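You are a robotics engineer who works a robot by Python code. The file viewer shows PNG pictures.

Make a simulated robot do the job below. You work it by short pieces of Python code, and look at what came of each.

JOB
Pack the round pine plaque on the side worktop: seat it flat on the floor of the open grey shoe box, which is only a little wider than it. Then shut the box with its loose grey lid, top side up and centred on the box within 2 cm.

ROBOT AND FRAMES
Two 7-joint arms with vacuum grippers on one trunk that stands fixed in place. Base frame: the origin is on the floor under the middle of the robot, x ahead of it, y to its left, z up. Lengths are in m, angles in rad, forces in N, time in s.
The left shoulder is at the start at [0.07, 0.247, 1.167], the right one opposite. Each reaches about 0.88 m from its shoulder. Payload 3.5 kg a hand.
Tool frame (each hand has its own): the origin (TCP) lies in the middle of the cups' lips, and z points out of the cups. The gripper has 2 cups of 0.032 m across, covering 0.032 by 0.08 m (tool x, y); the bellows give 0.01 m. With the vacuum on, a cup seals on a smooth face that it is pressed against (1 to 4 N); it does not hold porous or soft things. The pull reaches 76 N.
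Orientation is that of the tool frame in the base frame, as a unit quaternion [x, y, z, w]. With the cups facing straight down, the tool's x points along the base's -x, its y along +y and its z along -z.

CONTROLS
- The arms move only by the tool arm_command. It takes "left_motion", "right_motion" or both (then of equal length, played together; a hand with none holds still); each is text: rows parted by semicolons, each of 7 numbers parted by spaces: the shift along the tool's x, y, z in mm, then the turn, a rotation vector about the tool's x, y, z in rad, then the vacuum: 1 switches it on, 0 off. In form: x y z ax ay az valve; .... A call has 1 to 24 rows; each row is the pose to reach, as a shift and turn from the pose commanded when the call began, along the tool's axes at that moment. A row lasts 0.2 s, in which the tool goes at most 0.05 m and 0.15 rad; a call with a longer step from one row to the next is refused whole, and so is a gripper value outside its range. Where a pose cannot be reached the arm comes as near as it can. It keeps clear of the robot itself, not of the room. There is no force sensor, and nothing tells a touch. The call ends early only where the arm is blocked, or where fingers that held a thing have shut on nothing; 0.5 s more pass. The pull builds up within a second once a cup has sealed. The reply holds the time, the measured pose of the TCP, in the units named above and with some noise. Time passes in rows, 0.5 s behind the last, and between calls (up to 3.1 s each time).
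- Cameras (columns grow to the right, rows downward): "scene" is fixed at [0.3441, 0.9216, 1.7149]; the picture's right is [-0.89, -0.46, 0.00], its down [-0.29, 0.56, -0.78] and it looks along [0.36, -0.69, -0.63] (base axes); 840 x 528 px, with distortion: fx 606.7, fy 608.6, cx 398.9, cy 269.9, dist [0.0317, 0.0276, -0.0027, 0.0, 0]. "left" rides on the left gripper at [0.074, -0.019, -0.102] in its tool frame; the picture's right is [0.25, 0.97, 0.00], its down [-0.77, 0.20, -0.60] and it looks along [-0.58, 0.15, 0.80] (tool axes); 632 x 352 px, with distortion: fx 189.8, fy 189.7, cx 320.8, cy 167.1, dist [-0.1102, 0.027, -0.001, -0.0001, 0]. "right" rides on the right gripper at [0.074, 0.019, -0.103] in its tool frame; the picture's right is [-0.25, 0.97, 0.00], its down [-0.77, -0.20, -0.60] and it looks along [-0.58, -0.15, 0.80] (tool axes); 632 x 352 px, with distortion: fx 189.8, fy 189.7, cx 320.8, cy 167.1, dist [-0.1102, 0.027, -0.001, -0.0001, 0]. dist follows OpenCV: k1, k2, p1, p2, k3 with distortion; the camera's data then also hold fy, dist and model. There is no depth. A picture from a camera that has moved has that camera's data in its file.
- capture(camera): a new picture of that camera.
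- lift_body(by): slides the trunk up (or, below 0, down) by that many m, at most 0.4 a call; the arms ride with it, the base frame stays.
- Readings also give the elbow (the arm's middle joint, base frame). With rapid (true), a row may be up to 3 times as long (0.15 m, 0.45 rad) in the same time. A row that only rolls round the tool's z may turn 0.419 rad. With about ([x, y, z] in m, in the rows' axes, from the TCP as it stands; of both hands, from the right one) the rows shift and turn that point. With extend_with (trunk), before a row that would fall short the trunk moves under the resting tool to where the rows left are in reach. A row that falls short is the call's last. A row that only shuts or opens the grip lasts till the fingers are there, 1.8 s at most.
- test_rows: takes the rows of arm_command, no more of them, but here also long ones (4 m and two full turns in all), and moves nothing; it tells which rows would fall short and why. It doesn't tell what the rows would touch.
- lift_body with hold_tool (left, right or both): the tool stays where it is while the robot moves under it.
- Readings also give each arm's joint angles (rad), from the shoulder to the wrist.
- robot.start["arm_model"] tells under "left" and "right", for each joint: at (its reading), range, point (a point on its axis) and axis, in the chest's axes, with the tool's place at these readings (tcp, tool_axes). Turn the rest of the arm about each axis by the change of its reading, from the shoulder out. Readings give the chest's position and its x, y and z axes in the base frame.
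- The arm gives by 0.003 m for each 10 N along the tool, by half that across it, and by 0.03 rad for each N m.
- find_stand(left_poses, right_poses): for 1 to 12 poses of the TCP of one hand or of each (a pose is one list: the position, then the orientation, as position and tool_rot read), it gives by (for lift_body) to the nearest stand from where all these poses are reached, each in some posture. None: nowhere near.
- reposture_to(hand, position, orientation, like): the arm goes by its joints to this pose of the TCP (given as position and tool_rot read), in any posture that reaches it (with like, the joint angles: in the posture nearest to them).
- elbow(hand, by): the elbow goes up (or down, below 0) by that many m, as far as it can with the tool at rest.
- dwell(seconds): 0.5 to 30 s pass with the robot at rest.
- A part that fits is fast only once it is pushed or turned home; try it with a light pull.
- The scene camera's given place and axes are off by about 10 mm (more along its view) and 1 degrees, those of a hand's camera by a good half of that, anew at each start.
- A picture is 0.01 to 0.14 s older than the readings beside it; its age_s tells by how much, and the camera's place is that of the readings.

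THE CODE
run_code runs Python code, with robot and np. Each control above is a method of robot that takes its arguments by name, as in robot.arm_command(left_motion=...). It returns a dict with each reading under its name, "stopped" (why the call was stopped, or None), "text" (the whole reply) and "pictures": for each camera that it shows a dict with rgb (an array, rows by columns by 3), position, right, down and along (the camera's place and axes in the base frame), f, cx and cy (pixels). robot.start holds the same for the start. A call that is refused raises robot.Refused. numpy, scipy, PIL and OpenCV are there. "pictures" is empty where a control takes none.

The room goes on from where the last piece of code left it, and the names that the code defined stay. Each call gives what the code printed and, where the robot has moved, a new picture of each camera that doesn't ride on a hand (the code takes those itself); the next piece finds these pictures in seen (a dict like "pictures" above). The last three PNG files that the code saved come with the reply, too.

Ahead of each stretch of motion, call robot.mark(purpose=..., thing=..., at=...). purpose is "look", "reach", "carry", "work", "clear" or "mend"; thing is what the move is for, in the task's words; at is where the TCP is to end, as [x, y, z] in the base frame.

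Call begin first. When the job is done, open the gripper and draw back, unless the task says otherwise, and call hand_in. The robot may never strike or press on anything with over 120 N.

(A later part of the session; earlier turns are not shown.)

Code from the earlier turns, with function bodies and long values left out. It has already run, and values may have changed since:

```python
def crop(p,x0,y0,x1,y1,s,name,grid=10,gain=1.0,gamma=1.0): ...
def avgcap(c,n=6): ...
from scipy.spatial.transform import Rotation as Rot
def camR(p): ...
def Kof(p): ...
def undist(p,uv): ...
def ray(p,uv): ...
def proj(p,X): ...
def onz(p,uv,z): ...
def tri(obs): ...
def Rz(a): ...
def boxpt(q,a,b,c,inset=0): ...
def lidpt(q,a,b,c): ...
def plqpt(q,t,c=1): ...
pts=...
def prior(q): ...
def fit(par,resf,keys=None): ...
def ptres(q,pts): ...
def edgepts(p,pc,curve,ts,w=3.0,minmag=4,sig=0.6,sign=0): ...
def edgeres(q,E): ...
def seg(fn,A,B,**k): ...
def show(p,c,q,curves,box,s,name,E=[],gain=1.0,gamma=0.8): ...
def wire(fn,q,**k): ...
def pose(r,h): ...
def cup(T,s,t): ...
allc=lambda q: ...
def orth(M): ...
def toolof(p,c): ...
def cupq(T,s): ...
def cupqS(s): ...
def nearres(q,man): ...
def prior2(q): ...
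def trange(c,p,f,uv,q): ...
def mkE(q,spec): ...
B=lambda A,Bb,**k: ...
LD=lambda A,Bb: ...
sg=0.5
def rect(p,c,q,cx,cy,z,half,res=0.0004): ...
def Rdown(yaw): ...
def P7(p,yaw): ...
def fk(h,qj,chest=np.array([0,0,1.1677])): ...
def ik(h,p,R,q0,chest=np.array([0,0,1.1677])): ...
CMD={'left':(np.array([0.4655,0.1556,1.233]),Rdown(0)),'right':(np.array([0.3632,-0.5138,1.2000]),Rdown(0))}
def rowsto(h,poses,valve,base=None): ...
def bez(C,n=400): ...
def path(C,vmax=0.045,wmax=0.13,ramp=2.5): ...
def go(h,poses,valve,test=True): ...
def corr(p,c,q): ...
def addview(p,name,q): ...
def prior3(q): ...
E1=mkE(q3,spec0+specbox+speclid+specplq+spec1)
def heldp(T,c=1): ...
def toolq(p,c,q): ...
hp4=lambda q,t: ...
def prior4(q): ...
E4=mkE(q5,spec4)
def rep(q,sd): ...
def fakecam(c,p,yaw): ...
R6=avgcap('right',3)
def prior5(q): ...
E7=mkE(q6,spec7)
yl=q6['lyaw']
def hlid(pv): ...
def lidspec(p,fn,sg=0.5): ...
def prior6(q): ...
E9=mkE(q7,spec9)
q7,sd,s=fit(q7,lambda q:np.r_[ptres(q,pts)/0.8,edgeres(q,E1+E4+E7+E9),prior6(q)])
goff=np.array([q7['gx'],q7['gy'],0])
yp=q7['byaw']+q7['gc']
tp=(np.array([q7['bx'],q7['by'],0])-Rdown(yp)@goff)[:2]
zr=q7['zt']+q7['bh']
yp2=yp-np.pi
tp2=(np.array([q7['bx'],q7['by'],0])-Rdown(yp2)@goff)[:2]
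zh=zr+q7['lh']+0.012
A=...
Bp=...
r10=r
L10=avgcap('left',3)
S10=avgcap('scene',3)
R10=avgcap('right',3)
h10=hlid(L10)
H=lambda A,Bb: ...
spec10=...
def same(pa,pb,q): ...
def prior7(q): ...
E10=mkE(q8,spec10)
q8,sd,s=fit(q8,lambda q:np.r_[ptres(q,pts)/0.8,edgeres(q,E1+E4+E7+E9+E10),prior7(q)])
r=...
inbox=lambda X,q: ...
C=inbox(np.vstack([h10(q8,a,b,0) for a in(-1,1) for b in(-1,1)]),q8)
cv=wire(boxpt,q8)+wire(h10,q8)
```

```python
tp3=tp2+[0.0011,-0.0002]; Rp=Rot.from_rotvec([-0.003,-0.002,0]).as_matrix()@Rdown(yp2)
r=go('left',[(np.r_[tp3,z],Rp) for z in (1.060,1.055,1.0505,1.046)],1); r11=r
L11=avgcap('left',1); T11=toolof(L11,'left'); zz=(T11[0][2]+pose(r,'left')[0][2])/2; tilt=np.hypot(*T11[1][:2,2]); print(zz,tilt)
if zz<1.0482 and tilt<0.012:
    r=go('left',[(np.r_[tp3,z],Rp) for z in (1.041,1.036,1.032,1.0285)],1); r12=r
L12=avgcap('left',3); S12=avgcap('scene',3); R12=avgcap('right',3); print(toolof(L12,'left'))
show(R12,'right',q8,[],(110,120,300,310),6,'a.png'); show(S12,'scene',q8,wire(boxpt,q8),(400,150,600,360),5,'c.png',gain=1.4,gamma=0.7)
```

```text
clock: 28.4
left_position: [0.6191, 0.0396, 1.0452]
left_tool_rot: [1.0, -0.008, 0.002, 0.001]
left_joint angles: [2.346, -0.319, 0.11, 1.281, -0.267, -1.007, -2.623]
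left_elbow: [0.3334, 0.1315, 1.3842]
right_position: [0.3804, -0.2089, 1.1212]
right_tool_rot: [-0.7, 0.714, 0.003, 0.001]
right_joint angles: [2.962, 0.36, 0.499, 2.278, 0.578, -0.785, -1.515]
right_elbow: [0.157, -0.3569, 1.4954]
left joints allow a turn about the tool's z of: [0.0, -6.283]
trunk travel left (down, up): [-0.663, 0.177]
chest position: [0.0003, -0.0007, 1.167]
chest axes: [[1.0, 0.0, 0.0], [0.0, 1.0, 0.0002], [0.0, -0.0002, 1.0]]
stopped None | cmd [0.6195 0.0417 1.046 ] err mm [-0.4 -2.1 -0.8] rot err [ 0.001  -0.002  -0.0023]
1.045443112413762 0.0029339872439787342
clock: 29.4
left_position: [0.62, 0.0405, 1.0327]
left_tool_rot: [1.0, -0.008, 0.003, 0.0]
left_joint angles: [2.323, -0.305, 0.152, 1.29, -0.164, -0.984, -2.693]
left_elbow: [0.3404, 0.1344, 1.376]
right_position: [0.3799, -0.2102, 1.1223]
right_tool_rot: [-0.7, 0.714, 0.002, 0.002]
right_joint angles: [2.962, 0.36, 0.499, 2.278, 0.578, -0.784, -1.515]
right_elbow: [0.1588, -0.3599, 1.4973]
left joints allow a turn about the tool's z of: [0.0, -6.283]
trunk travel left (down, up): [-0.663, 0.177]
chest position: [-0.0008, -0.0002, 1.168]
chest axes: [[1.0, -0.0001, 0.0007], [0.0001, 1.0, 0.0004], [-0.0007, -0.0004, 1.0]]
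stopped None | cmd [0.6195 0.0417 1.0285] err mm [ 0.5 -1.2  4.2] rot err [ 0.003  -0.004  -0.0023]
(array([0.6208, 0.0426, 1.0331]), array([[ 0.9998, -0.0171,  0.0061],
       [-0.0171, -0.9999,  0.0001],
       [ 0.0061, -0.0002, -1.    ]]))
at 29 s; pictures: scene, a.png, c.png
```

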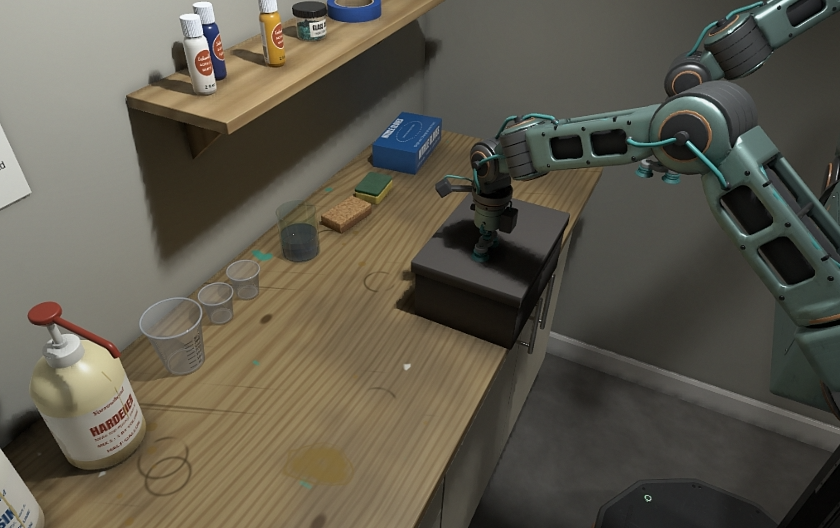

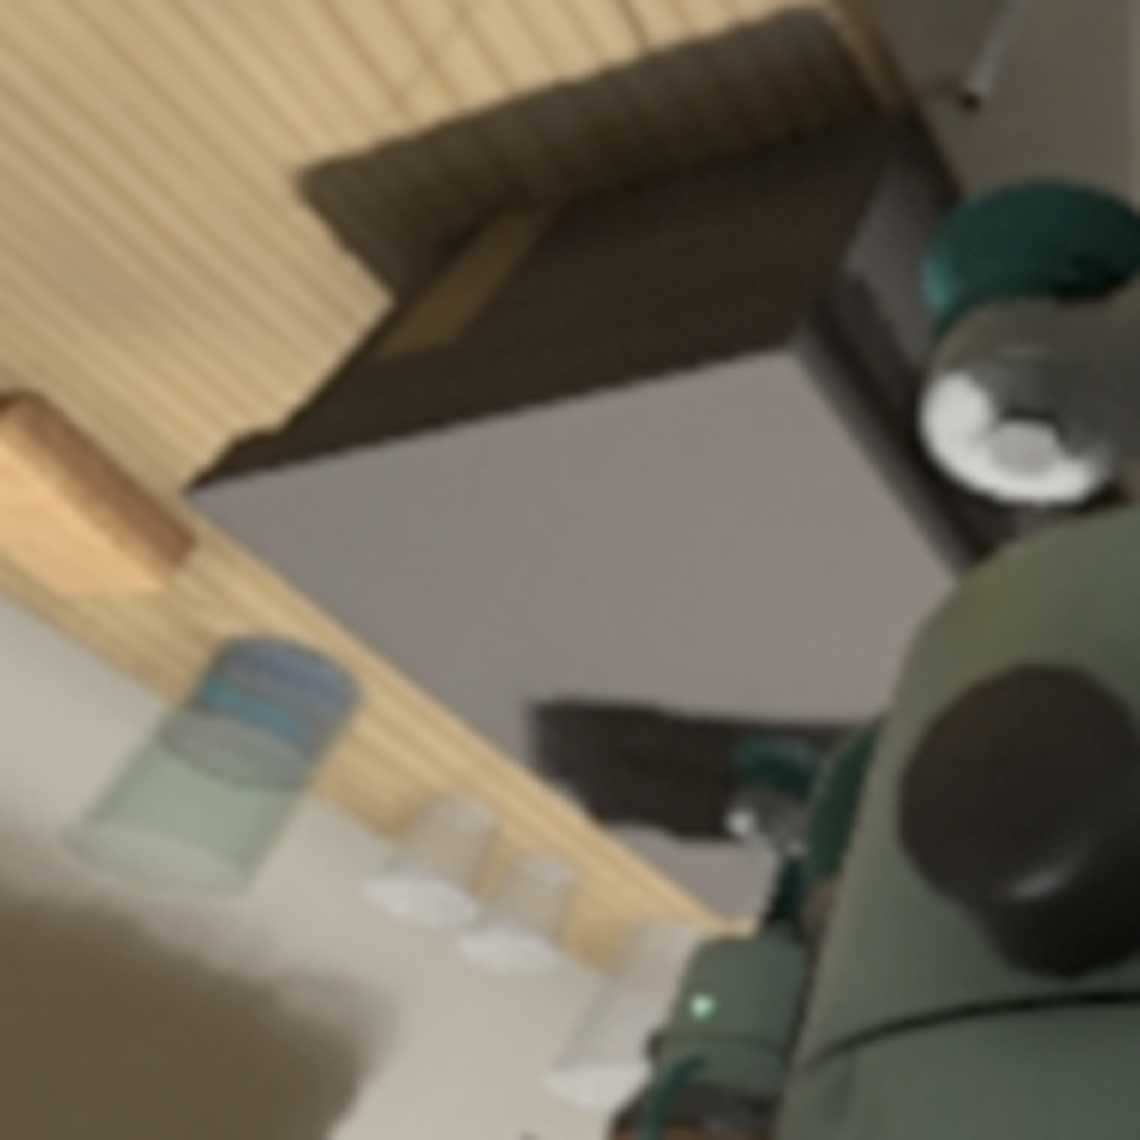

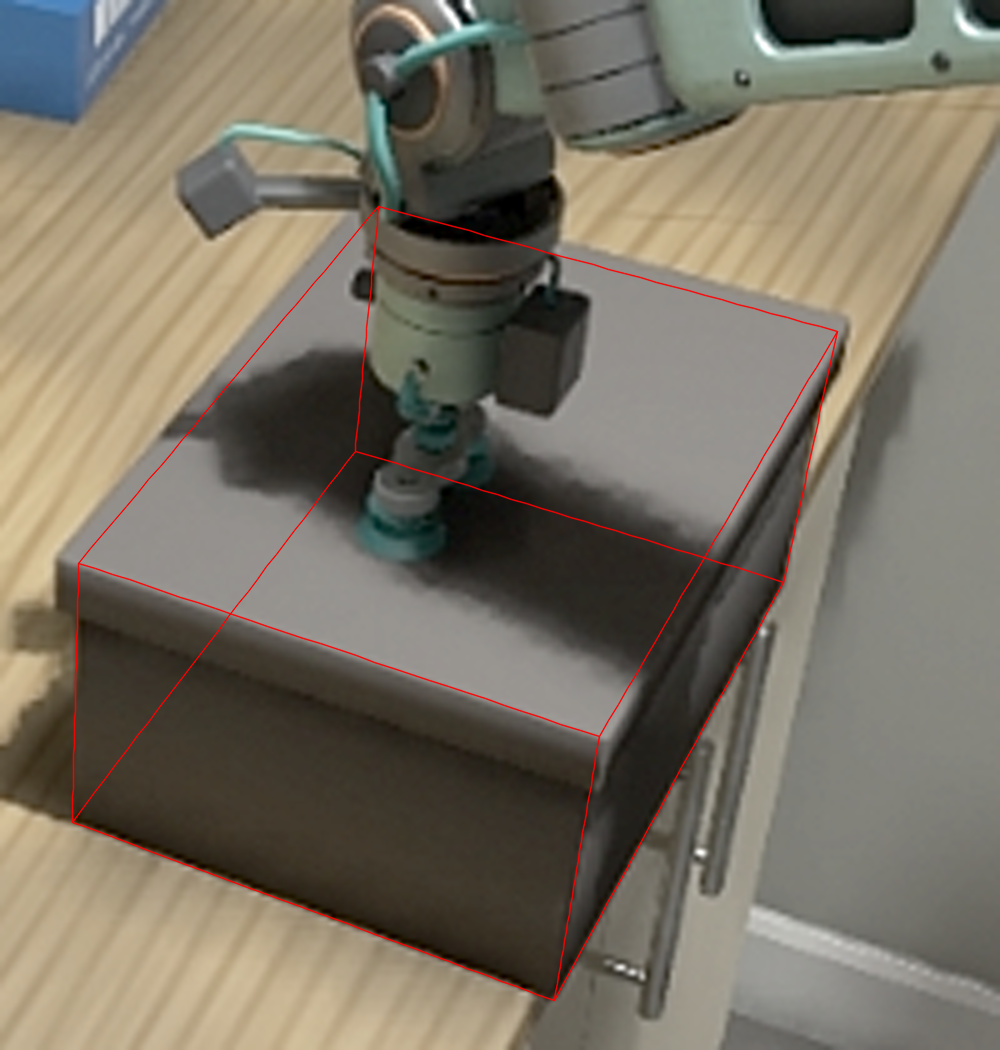

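```python
end=np.array([0.53,0.15,1.16])
ps=[(np.r_[tp3,z],Rp) for z in (1.030,1.032,1.034)]+path([np.r_[tp3,1.034,yp2],np.r_[tp3,1.11,yp2],np.r_[0.59,0.08,1.15,yp2+0.2],np.r_[end,yp2+0.45]],vmax=0.04)
robot.mark(purpose='clear',thing='grey lid',at=end.tolist())
r=go('left',ps,0); r13=r
L13=avgcap('left',3); S13=avgcap('scene',3); R13=avgcap('right',3)
q9=dict(q8,fx=q8['bx']+0.001,fy=q8['by'],fz=1.0344,fa=0.0,fb=0.0,fc=q8['byaw']); addview(R13,'R13',q9)
def flid(q,a,b,c):
    a,b,c=np.broadcast_arrays(np.atleast_1d(a),b,c)
    return np.c_[a*q['lw']/2,b*q['ll']/2,(c-1)*q['lh']]@Rot.from_rotvec([q['fa'],q['fb'],q['fc']]).as_matrix().T+[q['fx'],q['fy'],q['fz']]
F=lambda A,Bb:seg(flid,A,Bb)
E13=mkE(q9,[('scene',S13,F((1,-1,1),(1,1,1)),(0.1,0.95),12,sg),('scene',S13,F((1,1,1),(-1,1,1)),(0.05,0.95),10,1.0),('scene',S13,F((1,1,1),(1,1,0)),(0.25,0.75),3,sg),
('right',R13,F((1,-1,1),(-1,-1,1)),(0.05,0.95),10,sg,dict(w=3)),('right',R13,F((1,-1,1),(1,1,1)),(0.1,0.85),10,sg,dict(w=3)),('right',R13,F((-1,-1,1),(-1,1,1)),(0.03,0.25),5,1.0,dict(w=3)),('right',R13,B((1,-1,0),(1,-1,1)),(0.4,0.7),4,sg,dict(w=3))])
q9,sd,s=fit(q9,lambda q:np.r_[edgeres(q,E13),same(R10,R13,q)],['fx','fy','fz','fa','fb','fc']+[f'vR13_{i}' for i in range(6)])
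rep(q9,sd); print('lid top centre from rim centre, mm',inbox(np.array([q9['fx'],q9['fy'],q9['fz']]),q9)*1000)
show(L13,'left',q9,[],(0,0,632,352),2,'a.png'); show(S13,'scene',q9,[],(380,130,620,370),4,'c.png',E13,gain=1.4,gamma=0.7)
```

```text
clock: 32.1
left_position: [0.5304, 0.1485, 1.1599]
left_tool_rot: [0.976, 0.217, 0.0, 0.0]
left_joint angles: [2.766, -0.103, 0.154, 1.695, -0.079, -1.058, -2.456]
left_elbow: [0.2271, 0.2077, 1.4873]
right_position: [0.3803, -0.209, 1.1207]
right_tool_rot: [-0.7, 0.714, 0.003, 0.001]
right_joint angles: [2.962, 0.36, 0.499, 2.278, 0.578, -0.785, -1.515]
right_elbow: [0.156, -0.3565, 1.493]
left joints allow a turn about the tool's z of: [0.698, -6.109]
trunk travel left (down, up): [-0.663, 0.177]
chest position: [-0.0005, 0.0009, 1.1667]
chest axes: [[1.0, 0.0, -0.0003], [0.0, 1.0, -0.0002], [0.0003, 0.0002, 1.0]]
stopped None | cmd [0.53 0.15 1.16] err mm [ 0.4 -1.5 -0.1] rot err [0.     0.     0.0012]
{'fx': (0.6191, 0.0004), 'fy': (-0.0075, 0.0008), 'fz': (1.0331, 0.0006), 'fa': (0.0021, 0.0055), 'fb': (-0.0014, 0.0042), 'fc': (-0.0135, 0.0043)}
lid top centre from rim centre, mm [ 1.2836 -0.0634  4.5089]
at 32 s; pictures: scene, a.png, c.png
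```

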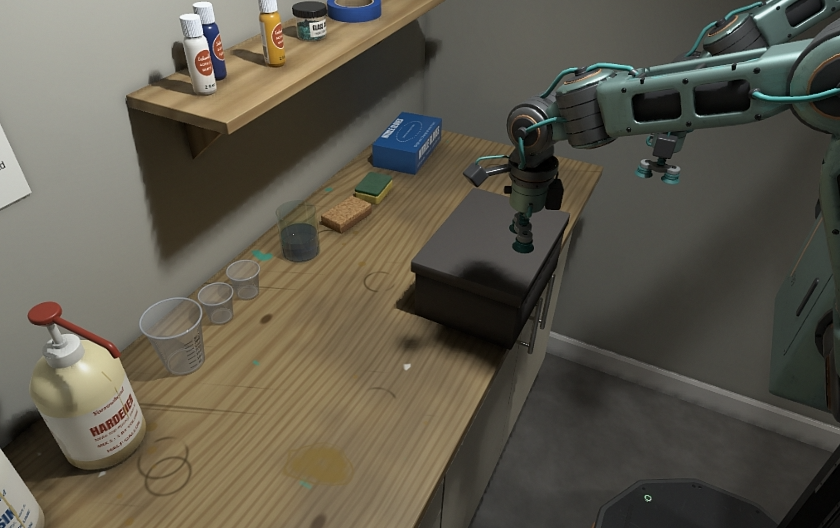

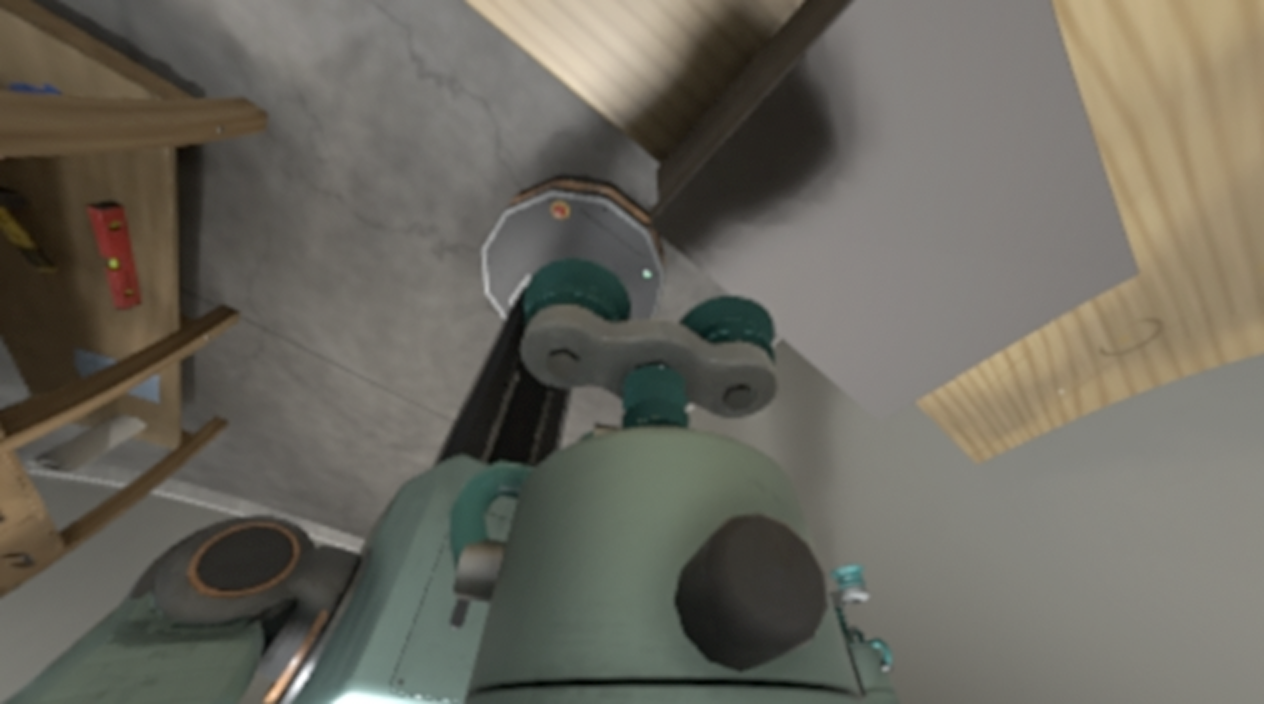

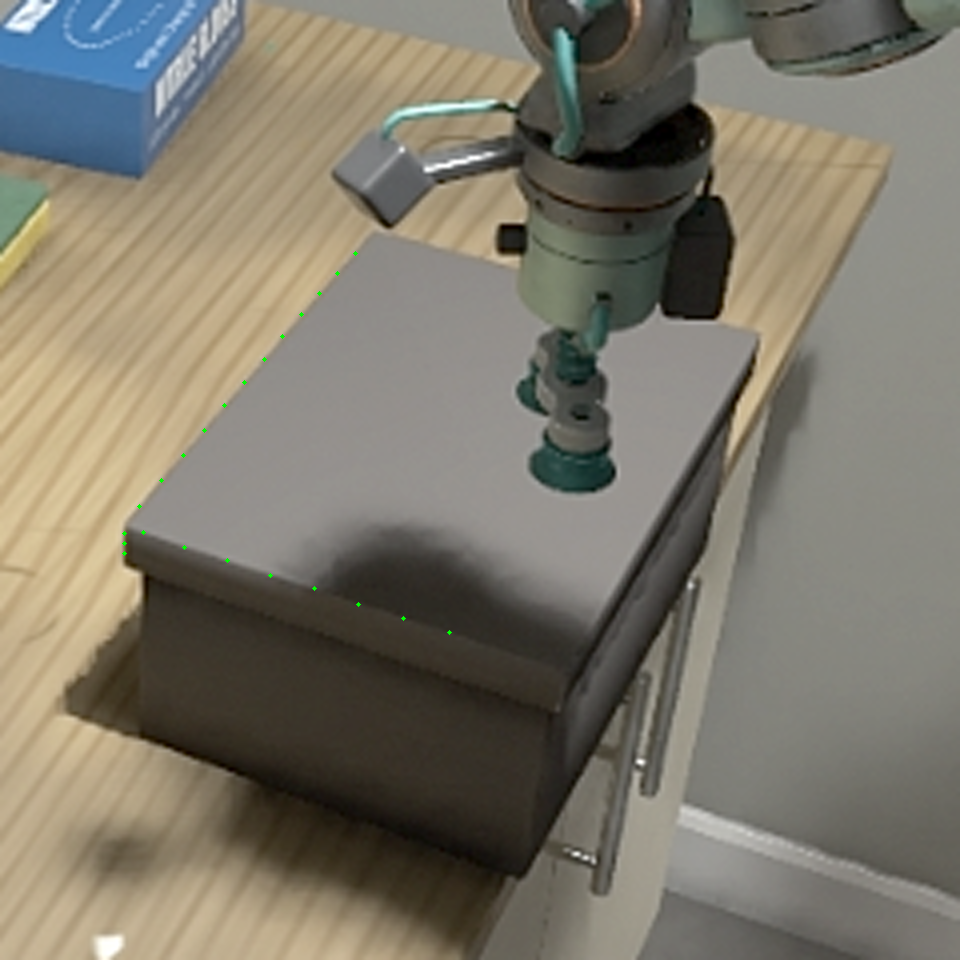

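Request:
hand_in()

```text
Handed in.
```

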